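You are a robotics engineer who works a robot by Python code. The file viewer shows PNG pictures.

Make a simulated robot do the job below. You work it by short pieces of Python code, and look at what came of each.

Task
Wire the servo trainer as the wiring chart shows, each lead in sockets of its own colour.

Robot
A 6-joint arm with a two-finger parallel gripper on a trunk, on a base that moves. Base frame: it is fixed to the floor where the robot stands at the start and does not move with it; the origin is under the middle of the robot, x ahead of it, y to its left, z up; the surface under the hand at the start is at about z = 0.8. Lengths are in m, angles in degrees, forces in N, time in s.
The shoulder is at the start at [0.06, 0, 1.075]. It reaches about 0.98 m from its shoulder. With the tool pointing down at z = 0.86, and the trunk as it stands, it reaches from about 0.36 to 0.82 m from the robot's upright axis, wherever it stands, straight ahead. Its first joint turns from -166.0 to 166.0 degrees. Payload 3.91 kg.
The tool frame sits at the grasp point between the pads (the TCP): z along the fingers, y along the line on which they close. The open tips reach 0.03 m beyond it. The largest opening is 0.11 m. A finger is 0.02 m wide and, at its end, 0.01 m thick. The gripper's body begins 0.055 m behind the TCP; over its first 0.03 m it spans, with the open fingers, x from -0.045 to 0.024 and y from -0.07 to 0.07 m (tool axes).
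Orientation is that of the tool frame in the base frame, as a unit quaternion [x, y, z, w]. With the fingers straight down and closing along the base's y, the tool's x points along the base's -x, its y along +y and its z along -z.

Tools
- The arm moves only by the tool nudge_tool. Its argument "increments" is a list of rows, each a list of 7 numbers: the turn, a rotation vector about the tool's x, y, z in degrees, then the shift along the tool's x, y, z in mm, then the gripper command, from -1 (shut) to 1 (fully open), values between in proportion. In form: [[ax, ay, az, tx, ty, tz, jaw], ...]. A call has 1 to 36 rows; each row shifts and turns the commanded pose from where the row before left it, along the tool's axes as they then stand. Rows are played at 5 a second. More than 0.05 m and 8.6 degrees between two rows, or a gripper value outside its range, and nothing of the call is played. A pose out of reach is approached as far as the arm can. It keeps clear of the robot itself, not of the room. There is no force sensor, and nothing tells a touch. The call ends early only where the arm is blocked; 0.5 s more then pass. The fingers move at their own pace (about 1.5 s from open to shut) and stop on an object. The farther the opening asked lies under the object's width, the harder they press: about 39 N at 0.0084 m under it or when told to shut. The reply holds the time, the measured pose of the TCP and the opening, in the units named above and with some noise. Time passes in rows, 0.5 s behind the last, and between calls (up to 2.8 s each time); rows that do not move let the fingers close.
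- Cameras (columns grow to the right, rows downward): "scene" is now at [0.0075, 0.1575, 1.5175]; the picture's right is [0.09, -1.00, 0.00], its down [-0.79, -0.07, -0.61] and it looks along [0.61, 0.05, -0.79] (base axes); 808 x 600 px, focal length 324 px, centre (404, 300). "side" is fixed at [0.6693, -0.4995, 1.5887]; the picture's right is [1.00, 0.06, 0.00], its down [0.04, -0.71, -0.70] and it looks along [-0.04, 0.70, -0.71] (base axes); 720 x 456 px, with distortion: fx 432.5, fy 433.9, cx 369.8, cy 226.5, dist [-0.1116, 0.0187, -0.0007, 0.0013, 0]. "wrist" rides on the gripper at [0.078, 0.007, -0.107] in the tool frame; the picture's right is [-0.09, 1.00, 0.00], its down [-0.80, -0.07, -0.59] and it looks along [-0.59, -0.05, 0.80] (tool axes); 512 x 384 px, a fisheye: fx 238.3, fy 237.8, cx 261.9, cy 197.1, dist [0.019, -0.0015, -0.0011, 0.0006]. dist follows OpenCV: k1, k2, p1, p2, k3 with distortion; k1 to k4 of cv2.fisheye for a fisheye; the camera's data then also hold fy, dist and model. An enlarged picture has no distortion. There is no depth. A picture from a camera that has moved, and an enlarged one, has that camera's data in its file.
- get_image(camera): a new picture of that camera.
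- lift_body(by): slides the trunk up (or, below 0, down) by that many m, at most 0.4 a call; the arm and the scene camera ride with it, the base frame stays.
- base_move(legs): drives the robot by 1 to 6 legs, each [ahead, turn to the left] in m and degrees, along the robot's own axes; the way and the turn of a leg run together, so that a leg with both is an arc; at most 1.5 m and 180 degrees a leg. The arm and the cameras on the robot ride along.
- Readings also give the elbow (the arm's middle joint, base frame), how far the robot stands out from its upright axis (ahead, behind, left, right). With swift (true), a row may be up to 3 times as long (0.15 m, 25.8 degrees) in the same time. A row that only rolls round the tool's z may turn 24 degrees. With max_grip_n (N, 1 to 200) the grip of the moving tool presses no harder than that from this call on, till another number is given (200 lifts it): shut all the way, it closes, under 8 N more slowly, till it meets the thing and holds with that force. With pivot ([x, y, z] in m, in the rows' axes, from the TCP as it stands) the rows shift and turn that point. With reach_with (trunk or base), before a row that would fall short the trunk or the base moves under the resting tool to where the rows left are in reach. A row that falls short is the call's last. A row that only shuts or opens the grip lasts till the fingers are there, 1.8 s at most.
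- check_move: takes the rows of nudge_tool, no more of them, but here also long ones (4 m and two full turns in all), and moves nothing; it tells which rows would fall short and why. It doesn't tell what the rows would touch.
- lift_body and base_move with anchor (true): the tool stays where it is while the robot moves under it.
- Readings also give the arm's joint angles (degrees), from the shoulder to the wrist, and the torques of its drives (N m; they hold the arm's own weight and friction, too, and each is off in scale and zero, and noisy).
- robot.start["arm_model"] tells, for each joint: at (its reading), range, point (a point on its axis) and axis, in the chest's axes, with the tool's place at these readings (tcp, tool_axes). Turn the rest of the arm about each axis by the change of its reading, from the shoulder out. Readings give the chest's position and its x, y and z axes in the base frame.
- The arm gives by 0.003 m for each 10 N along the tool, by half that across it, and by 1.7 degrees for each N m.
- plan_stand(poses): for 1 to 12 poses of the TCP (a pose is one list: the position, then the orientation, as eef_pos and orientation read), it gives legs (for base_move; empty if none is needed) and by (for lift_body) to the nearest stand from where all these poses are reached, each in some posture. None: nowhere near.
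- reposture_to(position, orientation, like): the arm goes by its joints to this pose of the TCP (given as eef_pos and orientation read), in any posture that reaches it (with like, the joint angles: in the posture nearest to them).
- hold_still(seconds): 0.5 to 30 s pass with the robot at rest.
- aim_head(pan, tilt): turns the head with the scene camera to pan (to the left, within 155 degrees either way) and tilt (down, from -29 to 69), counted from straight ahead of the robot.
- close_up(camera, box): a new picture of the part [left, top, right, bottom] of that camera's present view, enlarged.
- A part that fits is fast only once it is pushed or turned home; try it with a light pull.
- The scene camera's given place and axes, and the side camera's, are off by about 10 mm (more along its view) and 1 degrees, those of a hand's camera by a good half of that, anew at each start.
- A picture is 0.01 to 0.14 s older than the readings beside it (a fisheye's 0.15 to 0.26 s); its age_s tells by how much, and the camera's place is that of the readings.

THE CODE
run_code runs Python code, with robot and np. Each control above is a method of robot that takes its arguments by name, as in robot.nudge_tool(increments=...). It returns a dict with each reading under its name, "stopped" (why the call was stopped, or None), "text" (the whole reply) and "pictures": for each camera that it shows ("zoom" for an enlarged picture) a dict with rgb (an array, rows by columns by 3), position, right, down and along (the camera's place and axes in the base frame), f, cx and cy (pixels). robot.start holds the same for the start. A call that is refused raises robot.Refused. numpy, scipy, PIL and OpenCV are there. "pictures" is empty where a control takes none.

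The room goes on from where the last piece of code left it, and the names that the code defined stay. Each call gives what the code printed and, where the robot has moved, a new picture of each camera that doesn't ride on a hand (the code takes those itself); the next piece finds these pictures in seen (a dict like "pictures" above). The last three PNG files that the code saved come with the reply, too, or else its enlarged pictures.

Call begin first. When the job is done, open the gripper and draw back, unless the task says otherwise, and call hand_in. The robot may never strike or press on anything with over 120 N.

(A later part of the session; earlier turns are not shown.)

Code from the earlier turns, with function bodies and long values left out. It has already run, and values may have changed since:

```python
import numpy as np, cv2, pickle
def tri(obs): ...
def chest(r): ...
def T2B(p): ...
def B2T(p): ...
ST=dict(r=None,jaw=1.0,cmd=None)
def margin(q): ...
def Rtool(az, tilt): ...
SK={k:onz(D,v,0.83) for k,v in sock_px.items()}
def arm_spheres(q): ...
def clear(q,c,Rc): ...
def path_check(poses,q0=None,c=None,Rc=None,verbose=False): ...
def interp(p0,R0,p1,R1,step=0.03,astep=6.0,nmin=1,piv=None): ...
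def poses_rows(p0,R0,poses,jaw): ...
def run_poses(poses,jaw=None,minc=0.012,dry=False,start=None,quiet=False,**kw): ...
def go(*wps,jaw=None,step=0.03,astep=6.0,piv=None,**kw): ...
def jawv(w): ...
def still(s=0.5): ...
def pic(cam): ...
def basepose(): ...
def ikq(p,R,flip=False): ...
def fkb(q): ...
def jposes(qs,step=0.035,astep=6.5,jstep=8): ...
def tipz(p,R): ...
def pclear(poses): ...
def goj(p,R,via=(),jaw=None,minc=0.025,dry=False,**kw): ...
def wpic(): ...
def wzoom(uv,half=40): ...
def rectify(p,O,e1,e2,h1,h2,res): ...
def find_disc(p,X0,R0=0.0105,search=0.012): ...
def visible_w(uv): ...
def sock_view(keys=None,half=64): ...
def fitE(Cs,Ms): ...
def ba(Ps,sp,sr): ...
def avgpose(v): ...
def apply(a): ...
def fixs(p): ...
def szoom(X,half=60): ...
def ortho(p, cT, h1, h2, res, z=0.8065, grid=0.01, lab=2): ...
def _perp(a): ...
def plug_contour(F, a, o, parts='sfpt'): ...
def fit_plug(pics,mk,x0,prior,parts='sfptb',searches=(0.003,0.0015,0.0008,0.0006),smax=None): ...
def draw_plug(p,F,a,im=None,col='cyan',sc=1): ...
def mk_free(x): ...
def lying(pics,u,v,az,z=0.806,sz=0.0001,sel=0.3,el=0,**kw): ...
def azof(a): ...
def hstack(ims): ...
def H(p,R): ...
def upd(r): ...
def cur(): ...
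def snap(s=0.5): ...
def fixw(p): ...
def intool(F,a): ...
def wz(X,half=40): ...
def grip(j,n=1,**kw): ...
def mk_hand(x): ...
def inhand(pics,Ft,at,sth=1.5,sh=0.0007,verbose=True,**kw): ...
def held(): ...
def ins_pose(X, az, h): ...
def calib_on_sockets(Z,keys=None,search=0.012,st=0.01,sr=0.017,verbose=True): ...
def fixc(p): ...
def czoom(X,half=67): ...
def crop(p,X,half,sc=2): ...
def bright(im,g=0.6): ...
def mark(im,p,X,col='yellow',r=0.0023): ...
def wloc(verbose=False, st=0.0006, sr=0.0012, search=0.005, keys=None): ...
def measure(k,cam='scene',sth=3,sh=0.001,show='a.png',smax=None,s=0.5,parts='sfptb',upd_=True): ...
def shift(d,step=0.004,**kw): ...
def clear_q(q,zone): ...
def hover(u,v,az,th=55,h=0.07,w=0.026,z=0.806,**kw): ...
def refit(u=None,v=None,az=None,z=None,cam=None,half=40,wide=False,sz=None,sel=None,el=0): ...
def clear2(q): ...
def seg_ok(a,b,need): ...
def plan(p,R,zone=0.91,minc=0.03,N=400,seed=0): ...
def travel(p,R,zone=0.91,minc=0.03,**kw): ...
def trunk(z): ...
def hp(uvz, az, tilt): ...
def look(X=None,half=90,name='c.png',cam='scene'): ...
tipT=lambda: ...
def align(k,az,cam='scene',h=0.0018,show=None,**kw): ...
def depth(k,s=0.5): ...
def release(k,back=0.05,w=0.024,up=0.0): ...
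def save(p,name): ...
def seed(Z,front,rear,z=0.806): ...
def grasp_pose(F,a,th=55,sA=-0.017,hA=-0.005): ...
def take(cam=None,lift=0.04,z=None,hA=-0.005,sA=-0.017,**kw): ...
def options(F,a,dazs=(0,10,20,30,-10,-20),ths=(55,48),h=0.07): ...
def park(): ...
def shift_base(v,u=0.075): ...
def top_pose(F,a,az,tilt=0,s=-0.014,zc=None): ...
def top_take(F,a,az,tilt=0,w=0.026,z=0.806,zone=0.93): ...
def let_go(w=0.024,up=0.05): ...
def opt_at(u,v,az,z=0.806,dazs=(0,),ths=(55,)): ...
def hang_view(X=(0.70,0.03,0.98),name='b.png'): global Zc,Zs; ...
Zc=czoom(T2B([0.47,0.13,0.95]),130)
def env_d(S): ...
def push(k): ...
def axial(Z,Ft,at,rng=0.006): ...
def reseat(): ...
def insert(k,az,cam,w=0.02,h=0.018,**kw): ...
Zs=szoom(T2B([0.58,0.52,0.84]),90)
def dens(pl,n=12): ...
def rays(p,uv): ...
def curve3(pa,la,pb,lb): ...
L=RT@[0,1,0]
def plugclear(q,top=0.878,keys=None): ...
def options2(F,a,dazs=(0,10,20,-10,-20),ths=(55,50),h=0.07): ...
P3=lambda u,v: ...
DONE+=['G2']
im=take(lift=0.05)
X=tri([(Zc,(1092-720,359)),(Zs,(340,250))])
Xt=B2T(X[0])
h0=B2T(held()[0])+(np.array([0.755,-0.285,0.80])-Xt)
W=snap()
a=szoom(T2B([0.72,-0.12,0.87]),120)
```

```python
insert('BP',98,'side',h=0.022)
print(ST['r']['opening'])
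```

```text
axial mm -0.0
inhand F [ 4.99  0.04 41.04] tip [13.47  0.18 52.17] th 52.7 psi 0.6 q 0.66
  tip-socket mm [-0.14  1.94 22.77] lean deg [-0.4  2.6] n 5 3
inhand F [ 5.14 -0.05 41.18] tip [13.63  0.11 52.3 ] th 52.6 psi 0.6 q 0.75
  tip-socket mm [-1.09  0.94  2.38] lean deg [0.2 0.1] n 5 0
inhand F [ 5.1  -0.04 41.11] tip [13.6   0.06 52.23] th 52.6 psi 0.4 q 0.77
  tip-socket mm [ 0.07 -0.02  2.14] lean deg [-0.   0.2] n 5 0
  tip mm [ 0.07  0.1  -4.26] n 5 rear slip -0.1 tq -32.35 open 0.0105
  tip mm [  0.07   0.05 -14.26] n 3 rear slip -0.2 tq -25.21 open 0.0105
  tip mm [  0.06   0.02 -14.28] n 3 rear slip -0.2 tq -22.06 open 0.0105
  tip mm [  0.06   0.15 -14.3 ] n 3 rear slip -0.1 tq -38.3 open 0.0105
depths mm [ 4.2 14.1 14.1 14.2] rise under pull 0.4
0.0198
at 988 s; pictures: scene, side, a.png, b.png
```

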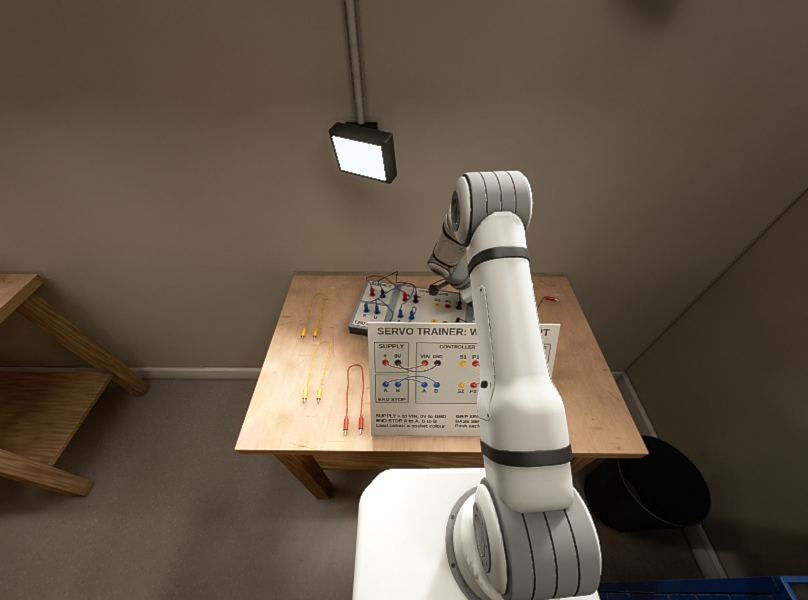

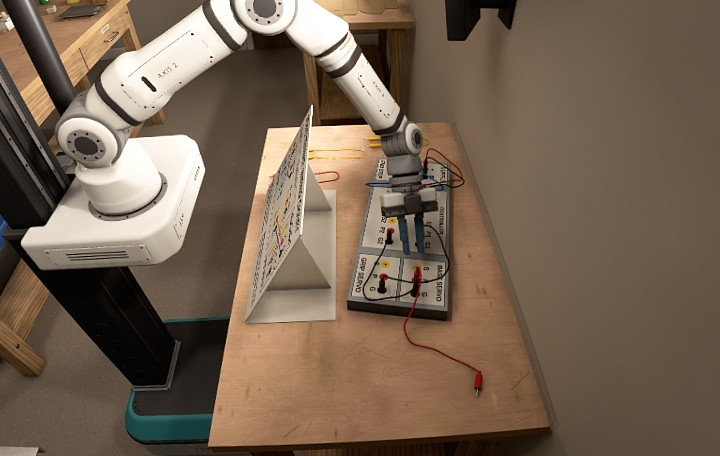

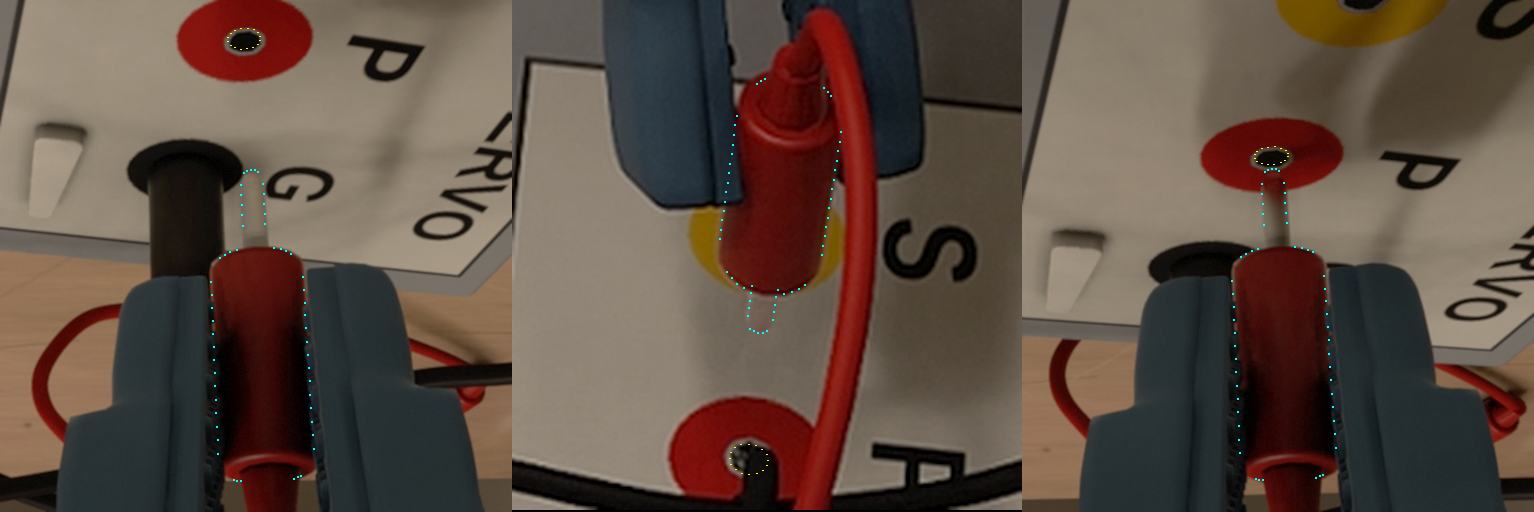

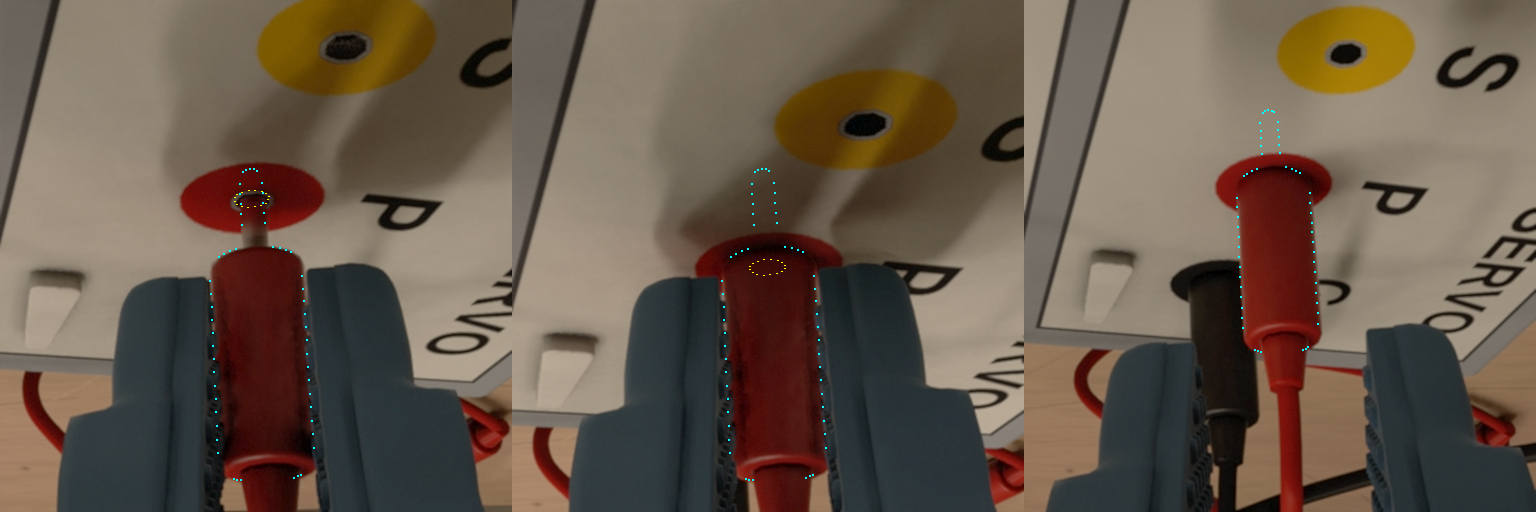

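```python
DONE+=['BP']
shift([0,0,0.05],step=0.015)
Z=szoom(T2B([0.82,-0.245,0.806]),60); save(bright(Z,0.7),'a.png')
```

```text
at 989 s; pictures: scene, side, a.png
```

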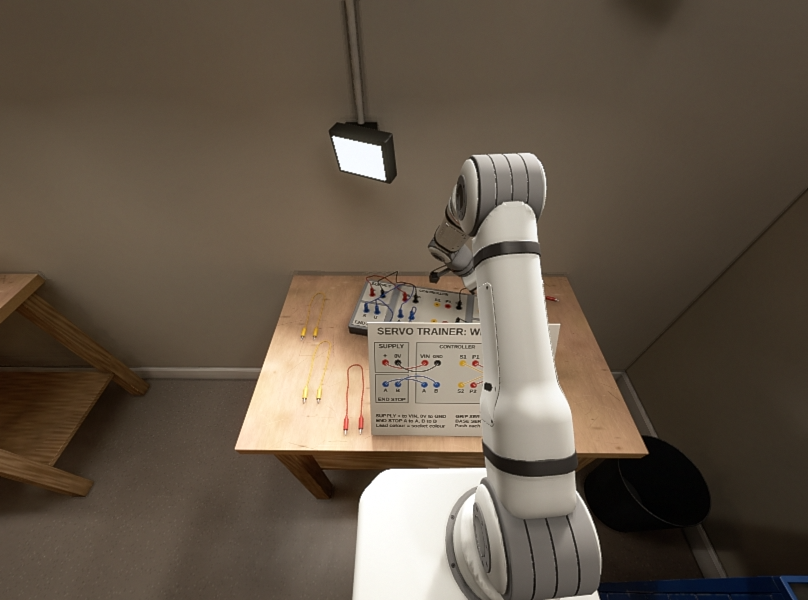

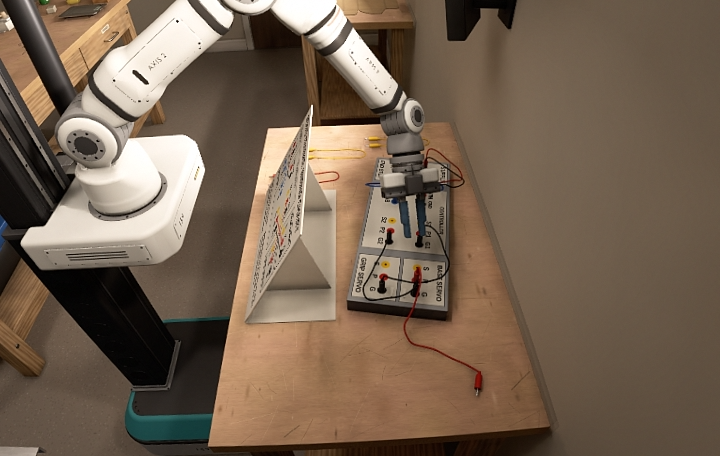

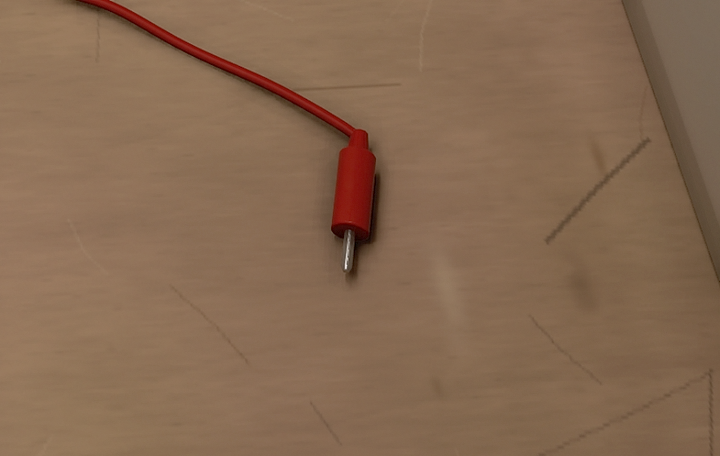

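```python
s=seed(Z,(350,230),(357,153)); F,a=lying([Z],*s[:3]); save(bright(draw_plug(Z,F,a),0.7),'a.png')
options2(F,a,dazs=(0,10,20,30),ths=(55,52))
```

```text
plug [ 0.8191 -0.2482  0.806 ] az -108.6 el 0.1 q 0.84
55 0 none
55 10 [ 14.  98.   0.  18. -59.  72. -70.] mm 16 {'chart': -59, 'wall': 37, 'lamp': 291, 'panel': 18, 'table': 22} ('BP', 68)
55 20 [ 14.  87.   0.  44. -69.  58. -60.] mm 31 {'chart': 22, 'wall': 54, 'lamp': 276, 'panel': 10, 'table': 22} ('BP', 46)
55 30 [ 15.  81.   0.  57. -81.  48. -53.] mm 37 {'chart': 45, 'wall': 64, 'lamp': 281, 'panel': 15, 'table': 22} ('BG', 23)
52 0 none
52 10 [ 14.  96.   0.  22. -57.  70. -70.] mm 20 {'chart': -40, 'wall': 37, 'lamp': 288, 'panel': 21, 'table': 27} ('BG', 73)
52 20 [ 15.  86.   0.  45. -66.  56. -62.] mm 32 {'chart': 28, 'wall': 54, 'lamp': 279, 'panel': 16, 'table': 27} ('BP', 54)
52 30 [ 16.  81.   0.  57. -77.  46. -57.] mm 37 {'chart': 50, 'wall': 64, 'lamp': 284, 'panel': 20, 'table': 27} ('BG', 32)
at 989 s; pictures: a.png
```

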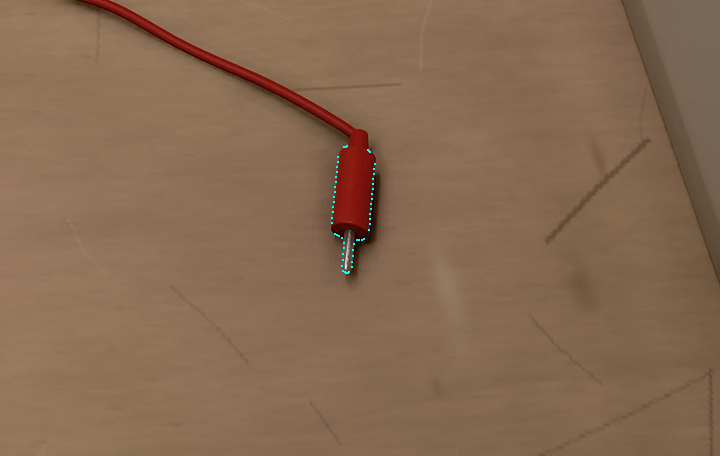

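```python
options2(F,a,dazs=(28,),ths=(51,))
ST['daz']=28
im=hover(0.8191,-0.2482,-108.6,th=51,h=0.06,w=0.034,zone=0.93)
save(hstack([im,refit()]),'a.png')
```

```text
51 28 [ 15.  81.   0.  55. -74.  48. -59.] mm 37 {'chart': 48, 'wall': 61, 'lamp': 284, 'panel': 21, 'table': 29} ('BG', 39)
end clearances [ 0.125  0.155  0.124  0.074  0.114 -0.016] [0.095 0.062 0.28  0.068 0.058 0.006]
at [ 0.821  -0.2157  0.8896] err mm [-0.7 -0.4  1.9] deg [-0.31  0.4   0.47] open 0.0335 minclear ('wall', np.float64(0.056))
plug [ 0.819  -0.2488  0.806 ] az -108.7 el -0.3 q 0.91
at 996 s; pictures: scene, side, a.png
```

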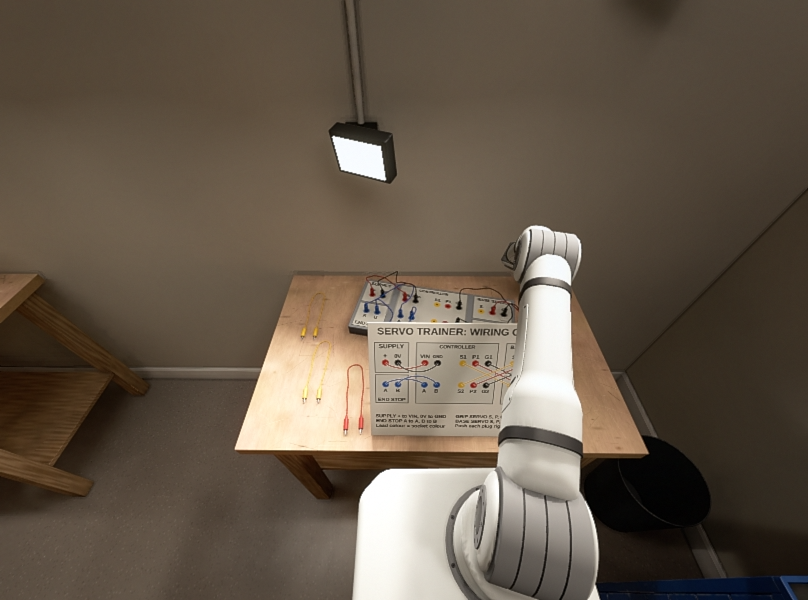

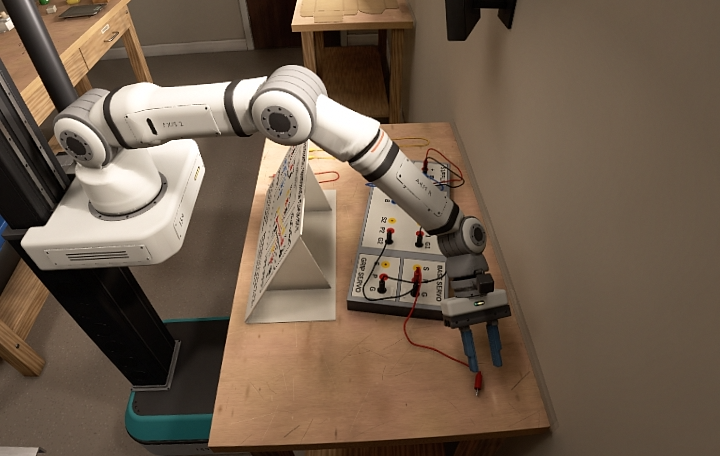

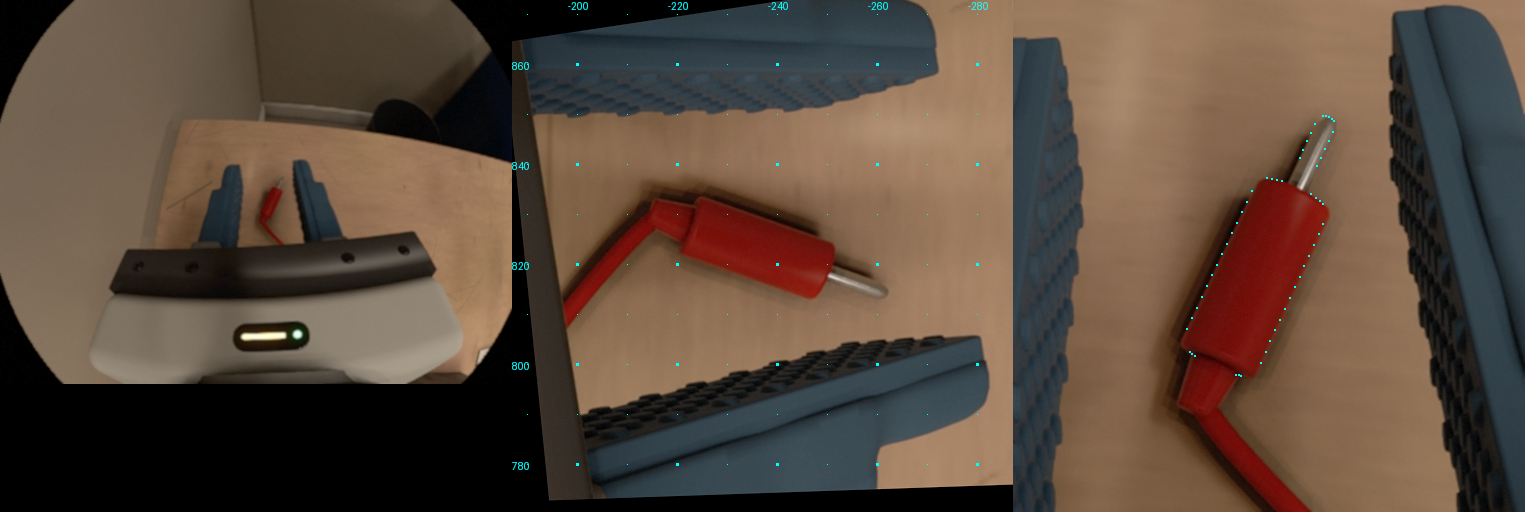

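```python
im=take(lift=0.07); save(im,'a.png')
```

```text
plug [ 0.8182 -0.2491  0.806 ] az -108.4 el -0.4 q 0.81
opening 0.0112
inhand F [ 4.29  0.01 40.5 ] tip [13.04  0.02 51.44] th 51.3 psi 0.1 q 0.77
at 1003 s; pictures: scene, side, a.png
```

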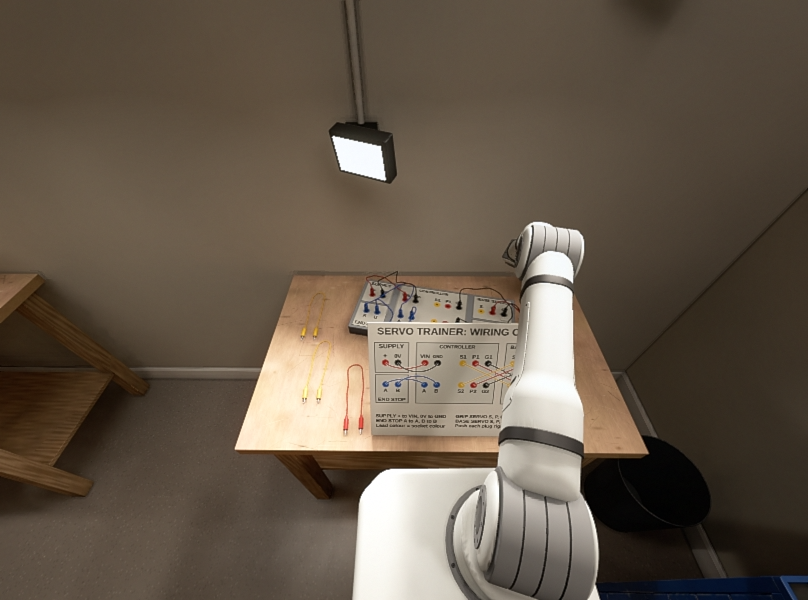

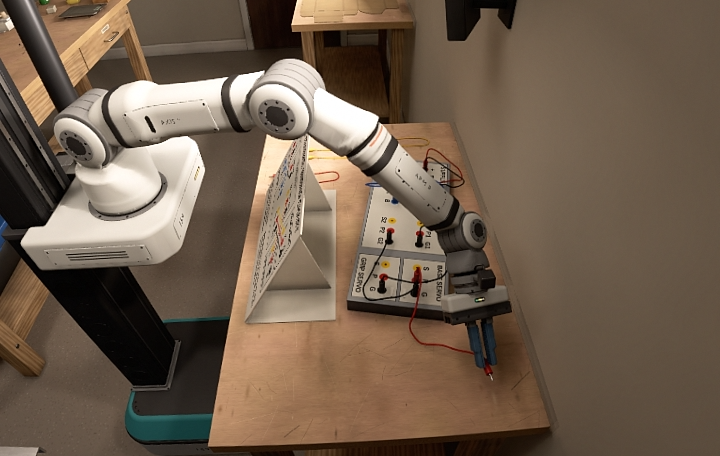

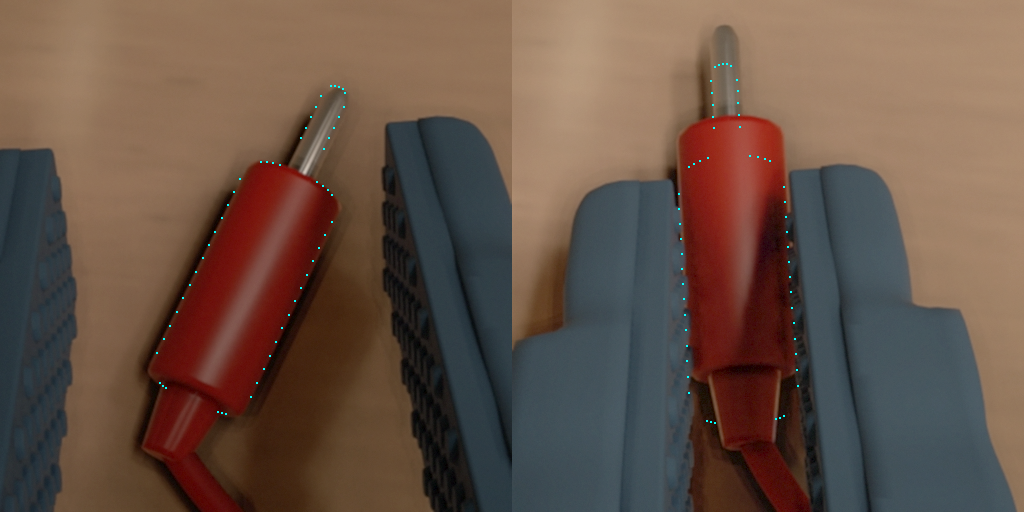

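```python
reseat(); Z=wz(held()[0],45); ST['Ft'],ST['at']=inhand([Z],ST['Ft'],ST['at']); save(bright(draw_plug(Z,*held()),0.7),'b.png')
vs=[hp([.76,-.23,.92],-95,40),hp([.72,-.21,.94],-125,25),hp([.71,-.20,.955],180,0),hp([.70,-.17,.96],120,-15)]
via=[ikq(*w) for w in vs]
for q in via: print(q.round(),plugclear(q))
goj(*ins_pose(P3(.70,-.10),98,.09),via=via,step=0.015,astep=6)
go(ins_pose(P3(.69,0.0),98,.095),ins_pose(SK['P2']-L*0.03,98,.085),ins_pose(SK['P2'],98,.06),step=0.012)
W=snap()
a=szoom(T2B([0.72,0.04,0.87]),100)
save(hstack([bright(a,0.7),bright(W,0.7)]),'a.png')
```

```text
axial mm 5.0
inhand F [ 7.78  0.29 43.47] tip [16.69  0.23 54.27] th 50.5 psi -0.2 q 0.82
[ 17.  62.   0.  71. -53.  52. -65.] ('BG', 110)
[ 21.  60.   0.  64. -27.  65. -61.] ('BG', 145)
[ 29.  53.   0.  73.   0.  55. -29.] ('BG', 191)
[ 25.  43.   0.  92. -16.  34.  49.] ('BG', 179)
at [ 0.6969 -0.0786  0.9813] err mm [ 0.3 -0.  -1.1] deg [-0.1   0.16 -0.27] open 0.0112 minclear ('wall', np.float64(0.071))
at [0.6893 0.1588 0.9525] err mm [ 0.9 -1.4  0.1] deg [-0.12 -0.03  0.08] open 0.0112 minclear ('chart', np.float64(0.083))
at 1019 s; pictures: scene, side, b.png, a.png
```

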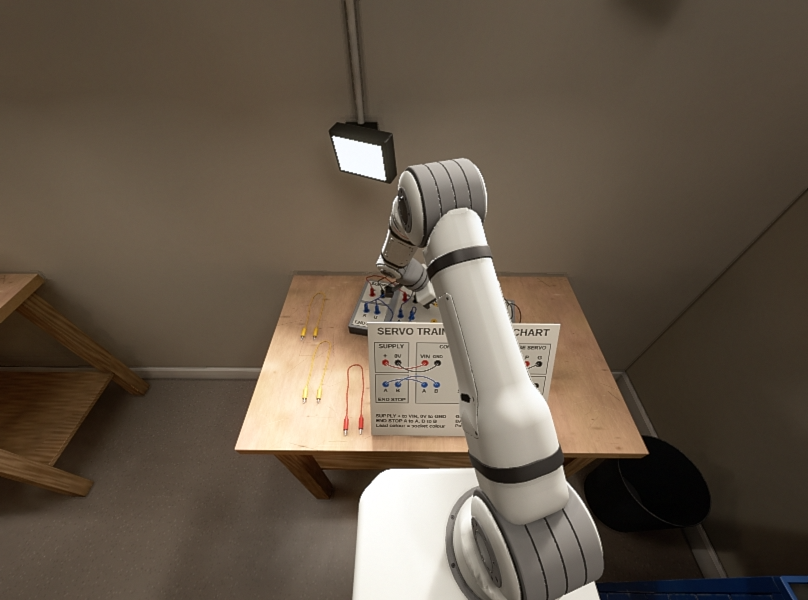

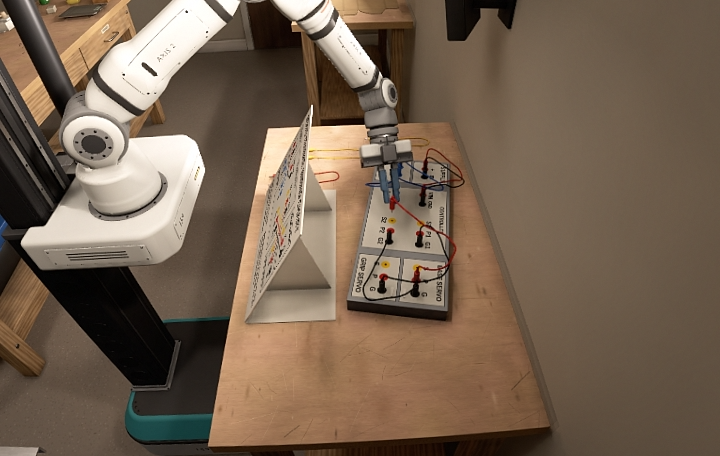

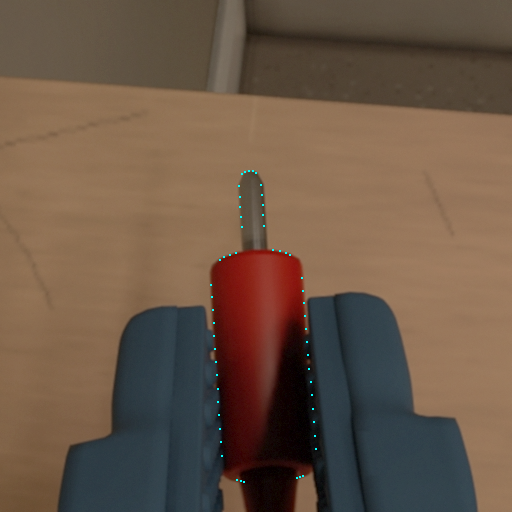

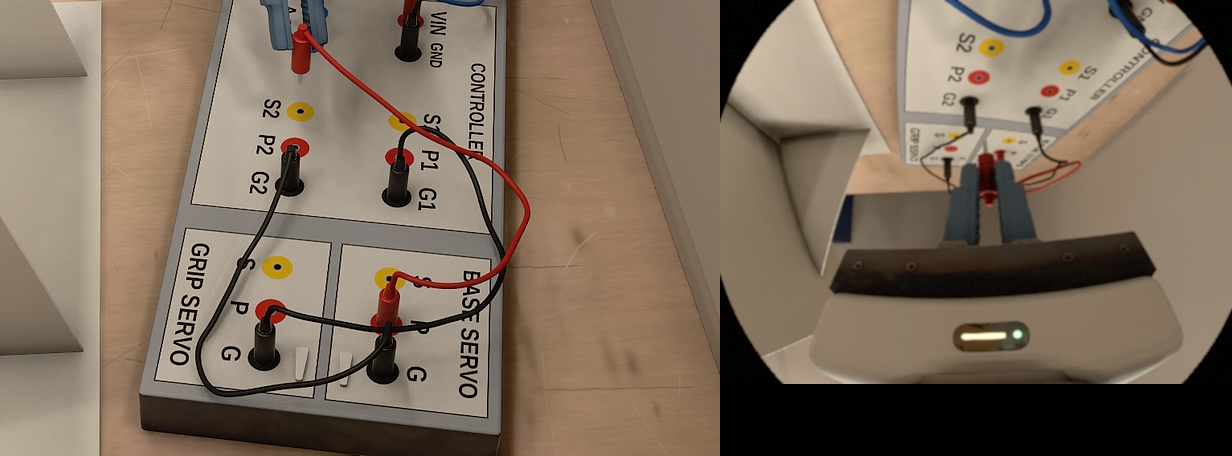

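```python
def azopts(k,azs=(80,90,98,106,114)):
    for az in azs:
        q=ikq(*ins_pose(SK[k],az,-0.014))
        if q is None: print(az,'none'); continue
        c,Rc=chest(ST['r']); S=arm_spheres(q); S[:,:3]=B2T(S[:,:3]@Rc.T+c)
        print(az,q.round(),{k:int(v*1000) for k,v in clear(q,c,Rc).items()},plugclear(q),S[(S[:,3]==0.021)].round(3))
azopts('P2')
insert('P2',100,'side',h=0.02)
print(ST['r']['opening'])
```

```text
80 [-16.  63.   0.  84. -41.  61. 146.] {'chart': 107, 'wall': 169, 'lamp': 125, 'panel': 53, 'table': 93} ('CA', 19) [[0.727 0.298 0.915 0.021]]
90 [-17.  60.   0.  90. -48.  55. 144.] {'chart': 91, 'wall': 186, 'lamp': 142, 'panel': 53, 'table': 93} ('CA', 25) [[0.698 0.302 0.915 0.021]]
98 [-17.  59.   0.  94. -55.  50. 144.] {'chart': 77, 'wall': 192, 'lamp': 156, 'panel': 53, 'table': 93} ('CB', 33) [[0.676 0.301 0.915 0.021]]
106 [-17.  57.   0.  99. -62.  46. 145.] {'chart': 63, 'wall': 199, 'lamp': 169, 'panel': 53, 'table': 93} ('CB', 30) [[0.653 0.297 0.915 0.021]]
114 [-17.  56.   0. 103. -71.  42. 147.] {'chart': 47, 'wall': 208, 'lamp': 183, 'panel': 56, 'table': 93} ('CB', 28) [[0.632 0.29  0.915 0.021]]
axial mm -0.0
inhand F [ 8.09  0.01 43.05] tip [17.24 -0.09 53.64] th 49.2 psi -0.4 q 0.80
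  tip-socket mm [-0.86  1.05 19.87] lean deg [-0.4  1.2] n 2 3
inhand F [ 8.15  0.13 43.14] tip [17.3   0.31 53.74] th 49.2 psi 0.7 q 0.79
  tip-socket mm [1.64 0.23 2.93] lean deg [1.1 0.2] n 3 0
inhand F [ 8.19 -0.16 43.17] tip [17.35 -0.17 53.77] th 49.2 psi -0.1 q 0.82
  tip-socket mm [0.03 0.09 2.09] lean deg [0.3 0. ] n 3 0
  tip mm [-0.27  0.12 -4.28] n 3 rear slip -0.0 tq -29.55 open 0.0112
  tip mm [ -0.    -0.14 -14.18] n 2 rear slip 1.2 tq -19.23 open 0.0112
  tip mm [ -0.02  -0.24 -14.17] n 2 rear slip 0.4 tq -17.25 open 0.0112
  tip mm [ -0.26   0.14 -14.04] n 3 rear slip -0.2 tq -35.81 open 0.0112
depths mm [ 4.2 15.4 14.6 13.8] rise under pull 0.6
0.0198
at 1034 s; pictures: scene, side, a.png, b.png
```

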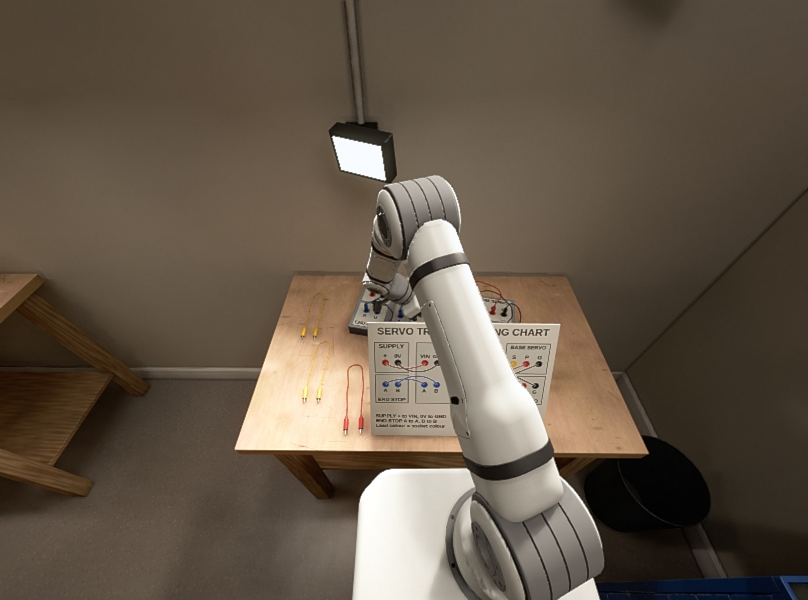

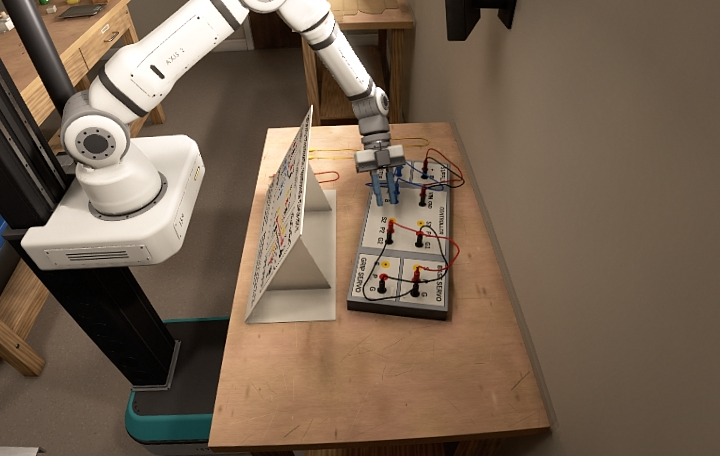

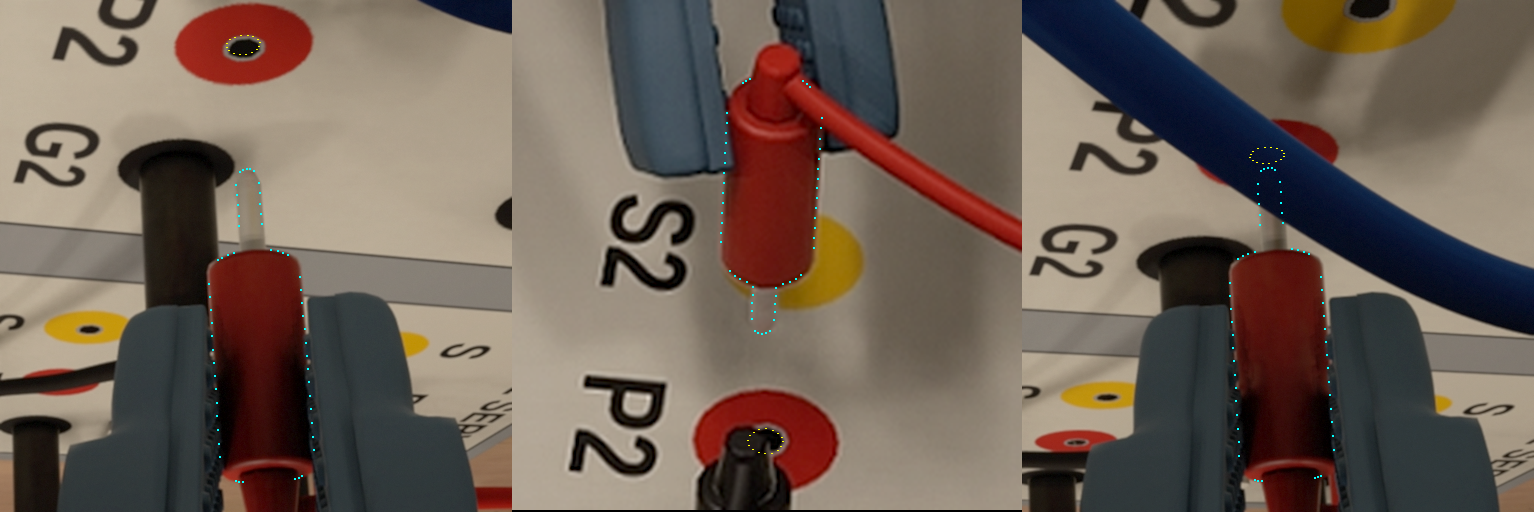

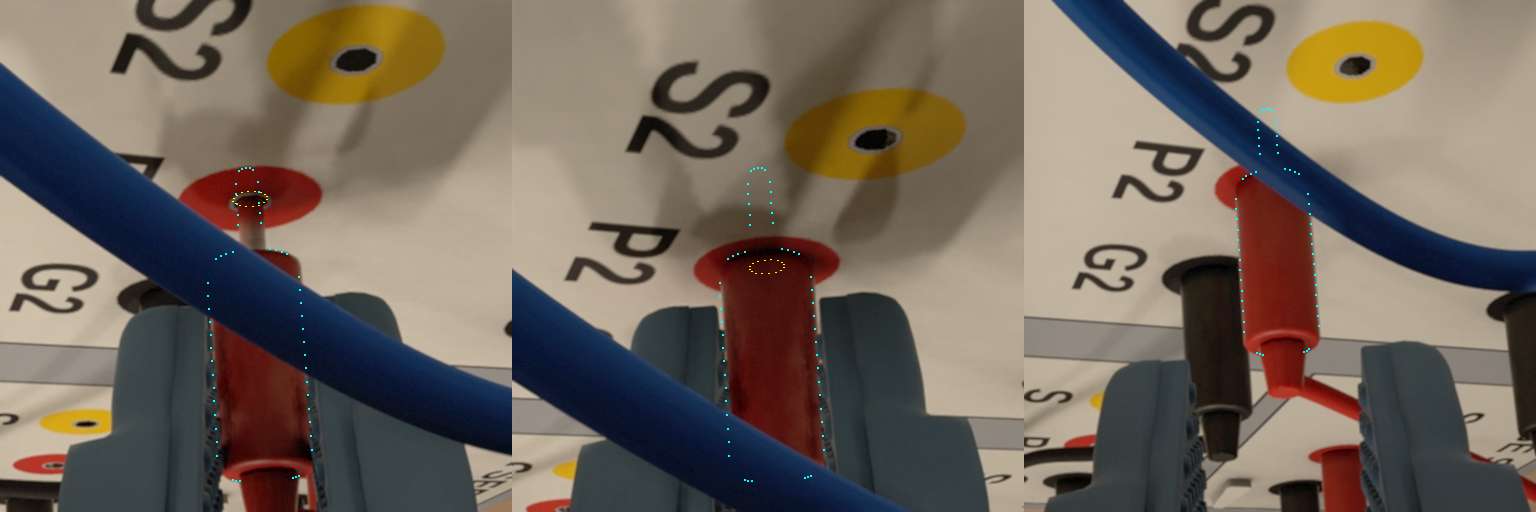

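```python
DONE+=['P2']
shift([0,0,0.05],step=0.008)
W=snap()
a=szoom(T2B([0.70,0.25,0.89]),70)
save(hstack([bright(a,0.8),bright(W,0.7)]),'a.png')
```

```text
at 1036 s; pictures: scene, side, a.png
```

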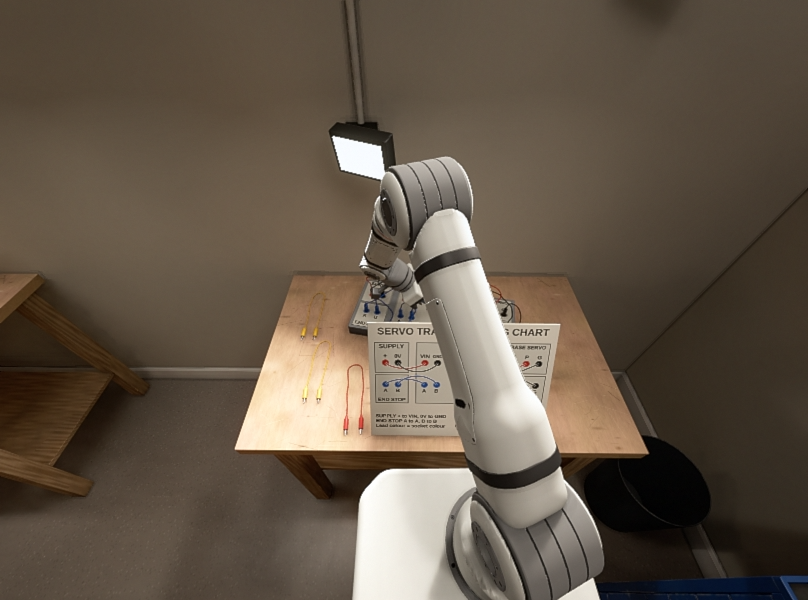

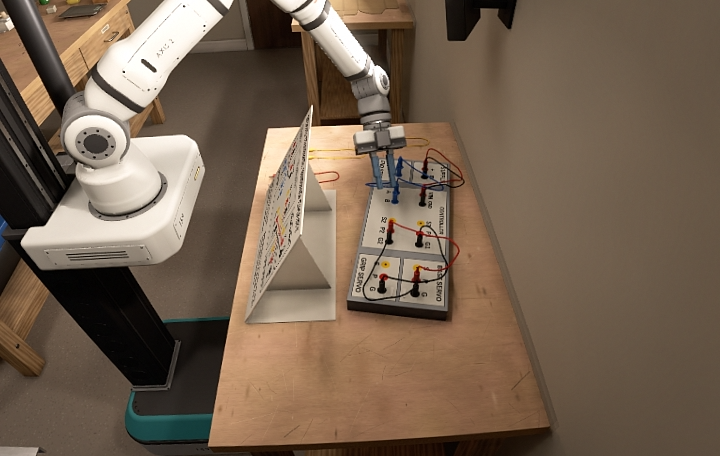

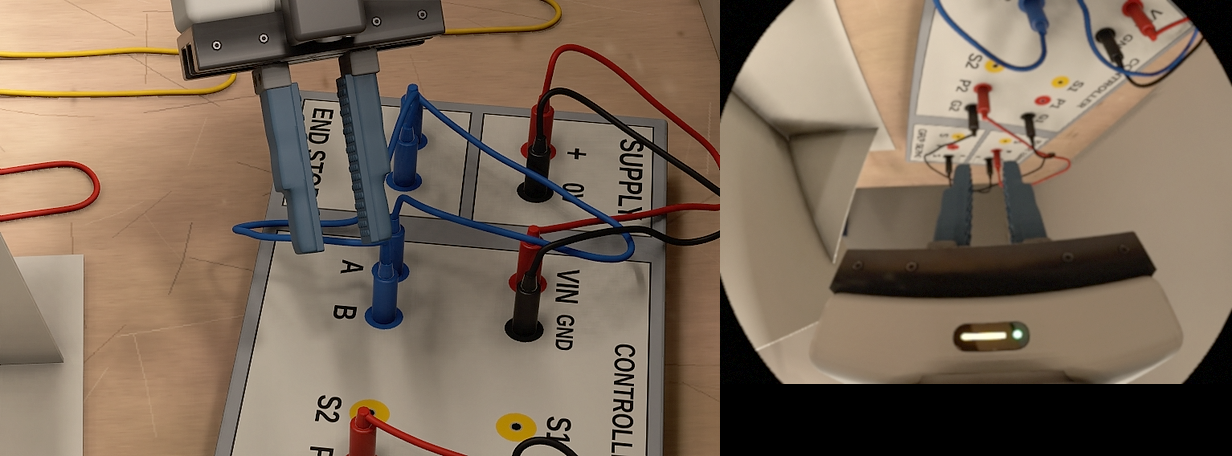

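```python
travel(T2B([0.62,0.10,1.20]),Rtool(165,0),zone=0.93)
Z=czoom(T2B([0.52,0.48,0.806]),90)
O=ortho(Z,(0.58,0.50),0.27,0.2,0.0005,z=0.806)
save(bright(O,0.9),'a.png')
```

```text
end clearances [ 0.078  0.202  0.114  0.076  0.116 -0.014] [0.12  0.276 0.193 0.304 0.344 0.214]
at [0.6206 0.1012 1.1998] err mm [ 0.6  1.2 -0.2] deg [ 0.1  -0.24  0.01] open 0.0198 minclear ('chart', np.float64(0.073))
at 1040 s; pictures: scene, side, a.png
```

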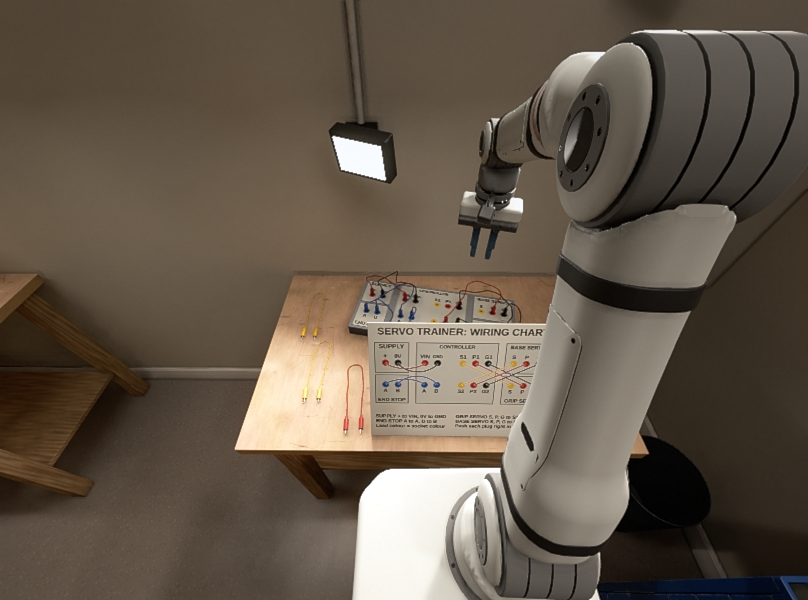

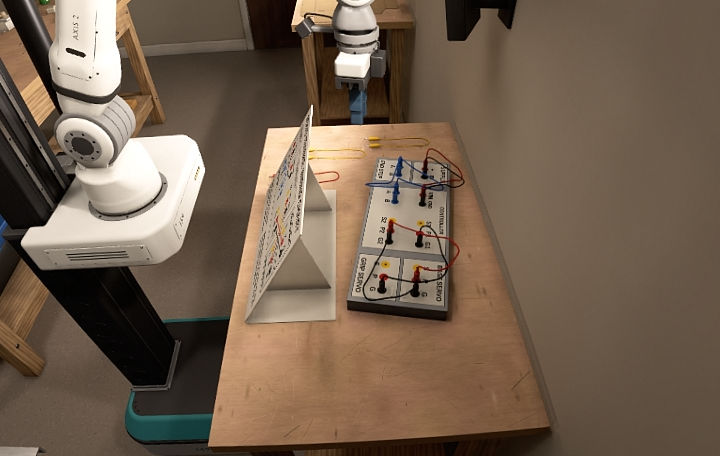

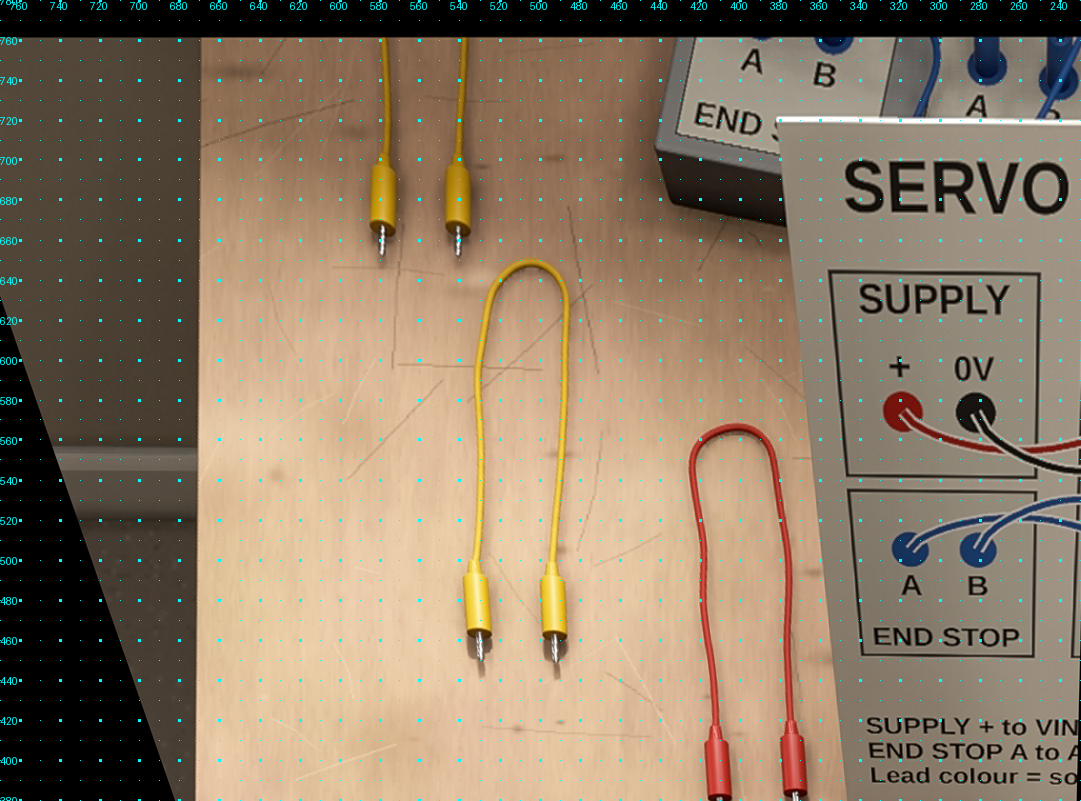

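```python
def mkp(u,v,az,z=0.806): return mk_free(np.array([u,v,z,np.radians(az)/20,0]))
print('redN'); options2(*mkp(0.381,0.410,183),dazs=(0,15,25,32),ths=(54,))
print('yelN'); options2(*mkp(0.463,0.530,183),dazs=(0,10,20),ths=(55,))
print('yelF'); options2(*mkp(0.666,0.579,180),dazs=(-30,0,30),ths=(55,))
c,Rc=chest(ST['r'])
for nm,pl in (('redN',(0.381,0.410,183)),('yelF',(0.666,0.579,180))):
  for az,tilt in ((183,0),(183,15),(183,25),(183,-15),(183,-30)):
    p,R=top_pose(*mkp(*pl),az,tilt); q=ikq(p,R)
    print(nm,az,tilt,None if q is None else (q.round(),round(margin(q)),{k:int(v*1000) for k,v in clear(q,c,Rc).items()}))
```

```text
redN
54 0 [-33.  68.   0.  93.  26.  70.  10.] mm 41 {'chart': 12, 'wall': 319, 'lamp': 230, 'panel': 90, 'table': 24} ('EA', 121)
54 15 [-38.  70.   0.  88.  17.  75.   8.] mm 37 {'chart': 40, 'wall': 324, 'lamp': 245, 'panel': 100, 'table': 24} ('EA', 136)
54 25 [-41.  70.   0.  86.  11.  77.   5.] mm 35 {'chart': 50, 'wall': 334, 'lamp': 259, 'panel': 113, 'table': 24} ('EA', 157)
54 32 [-43.  71.   0.  85.   7.  78.   4.] mm 34 {'chart': 60, 'wall': 344, 'lamp': 270, 'panel': 127, 'table': 24} ('EA', 176)
yelN
55 0 [-38.  82.   0.  55.  28.  92.  23.] mm 22 {'chart': 40, 'wall': 233, 'lamp': 220, 'panel': 85, 'table': 22} ('EA', 116)
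55 10 [-40.  85.   0.  49.  23.  98.  20.] mm 16 {'chart': 39, 'wall': 235, 'lamp': 233, 'panel': 91, 'table': 22} ('EA', 145)
55 20 [-42.  88.   0.  42.  17. 103.  16.] mm 12 {'chart': 44, 'wall': 242, 'lamp': 248, 'panel': 102, 'table': 22} ('EA', 174)
yelF
55 -30 none
55 0 none
55 30 none
redN 183 0 (array([-48.,  50.,   0., 127.,  -0.,   4.,  45.]), 20, {'chart': 0, 'wall': 495, 'lamp': 361, 'panel': 227, 'table': 86})
redN 183 15 (array([-42.,  52.,   0., 119.,  25.,  23.,  15.]), 28, {'chart': -2, 'wall': 443, 'lamp': 320, 'panel': 204, 'table': 77})
redN 183 25 (array([-39.,  55.,   0., 113.,  26.,  36.,  13.]), 34, {'chart': 2, 'wall': 407, 'lamp': 293, 'panel': 185, 'table': 66})
redN 183 -15 (array([ -55.,   50.,    0.,  133., -134.,   17., -173.]), -1, {'chart': 11, 'wall': 531, 'lamp': 403, 'panel': 251, 'table': 79})
redN 183 -30 (array([ -62.,   53.,    0.,  136., -132.,   36., -166.]), 6, {'chart': 30, 'wall': 556, 'lamp': 447, 'panel': 276, 'table': 68})
yelF 183 0 (array([-39.,  76.,   0.,  51.,  -0.,  53.,  37.]), 42, {'chart': 91, 'wall': 212, 'lamp': 172, 'panel': 84, 'table': 86})
yelF 183 15 None
yelF 183 25 None
yelF 183 -15 (array([-43.,  70.,   0.,  68., -18.,  33.,  55.]), 48, {'chart': 117, 'wall': 246, 'lamp': 209, 'panel': 85, 'table': 79})
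yelF 183 -30 (array([-46.,  67.,   0.,  78., -60.,  23.,  98.]), 51, {'chart': 129, 'wall': 271, 'lamp': 262, 'panel': 87, 'table': 68})
at 1040 s; pictures: none, as the robot has not moved
```

```python
travel(T2B([0.56,0.48,1.12]),Rtool(195,10),zone=0.94)
ST['daz']=20
im=hover(0.381,0.410,183,th=55,h=0.06,w=0.030,zone=0.93)
save(hstack([im,refit()]),'a.png')
```

```text
at [0.5612 0.4781 1.1192] err mm [ 1.2 -1.9 -0.8] deg [-0.27  0.24  0.31] open 0.0198 minclear ('lamp', np.float64(0.117))
end clearances [0.111 0.297 0.162 0.266 0.266 0.193] [0.025 0.326 0.253 0.149 0.06  0.083]
at [0.415  0.42   0.8879] err mm [-0.3  1.8  1.5] deg [ 0.16  0.29 -0.18] open 0.0297 minclear ('chart', np.float64(0.025))
plug [0.381  0.4106 0.806 ] az -176.5 el -0.4 q 0.91
at 1046 s; pictures: scene, side, a.png
```

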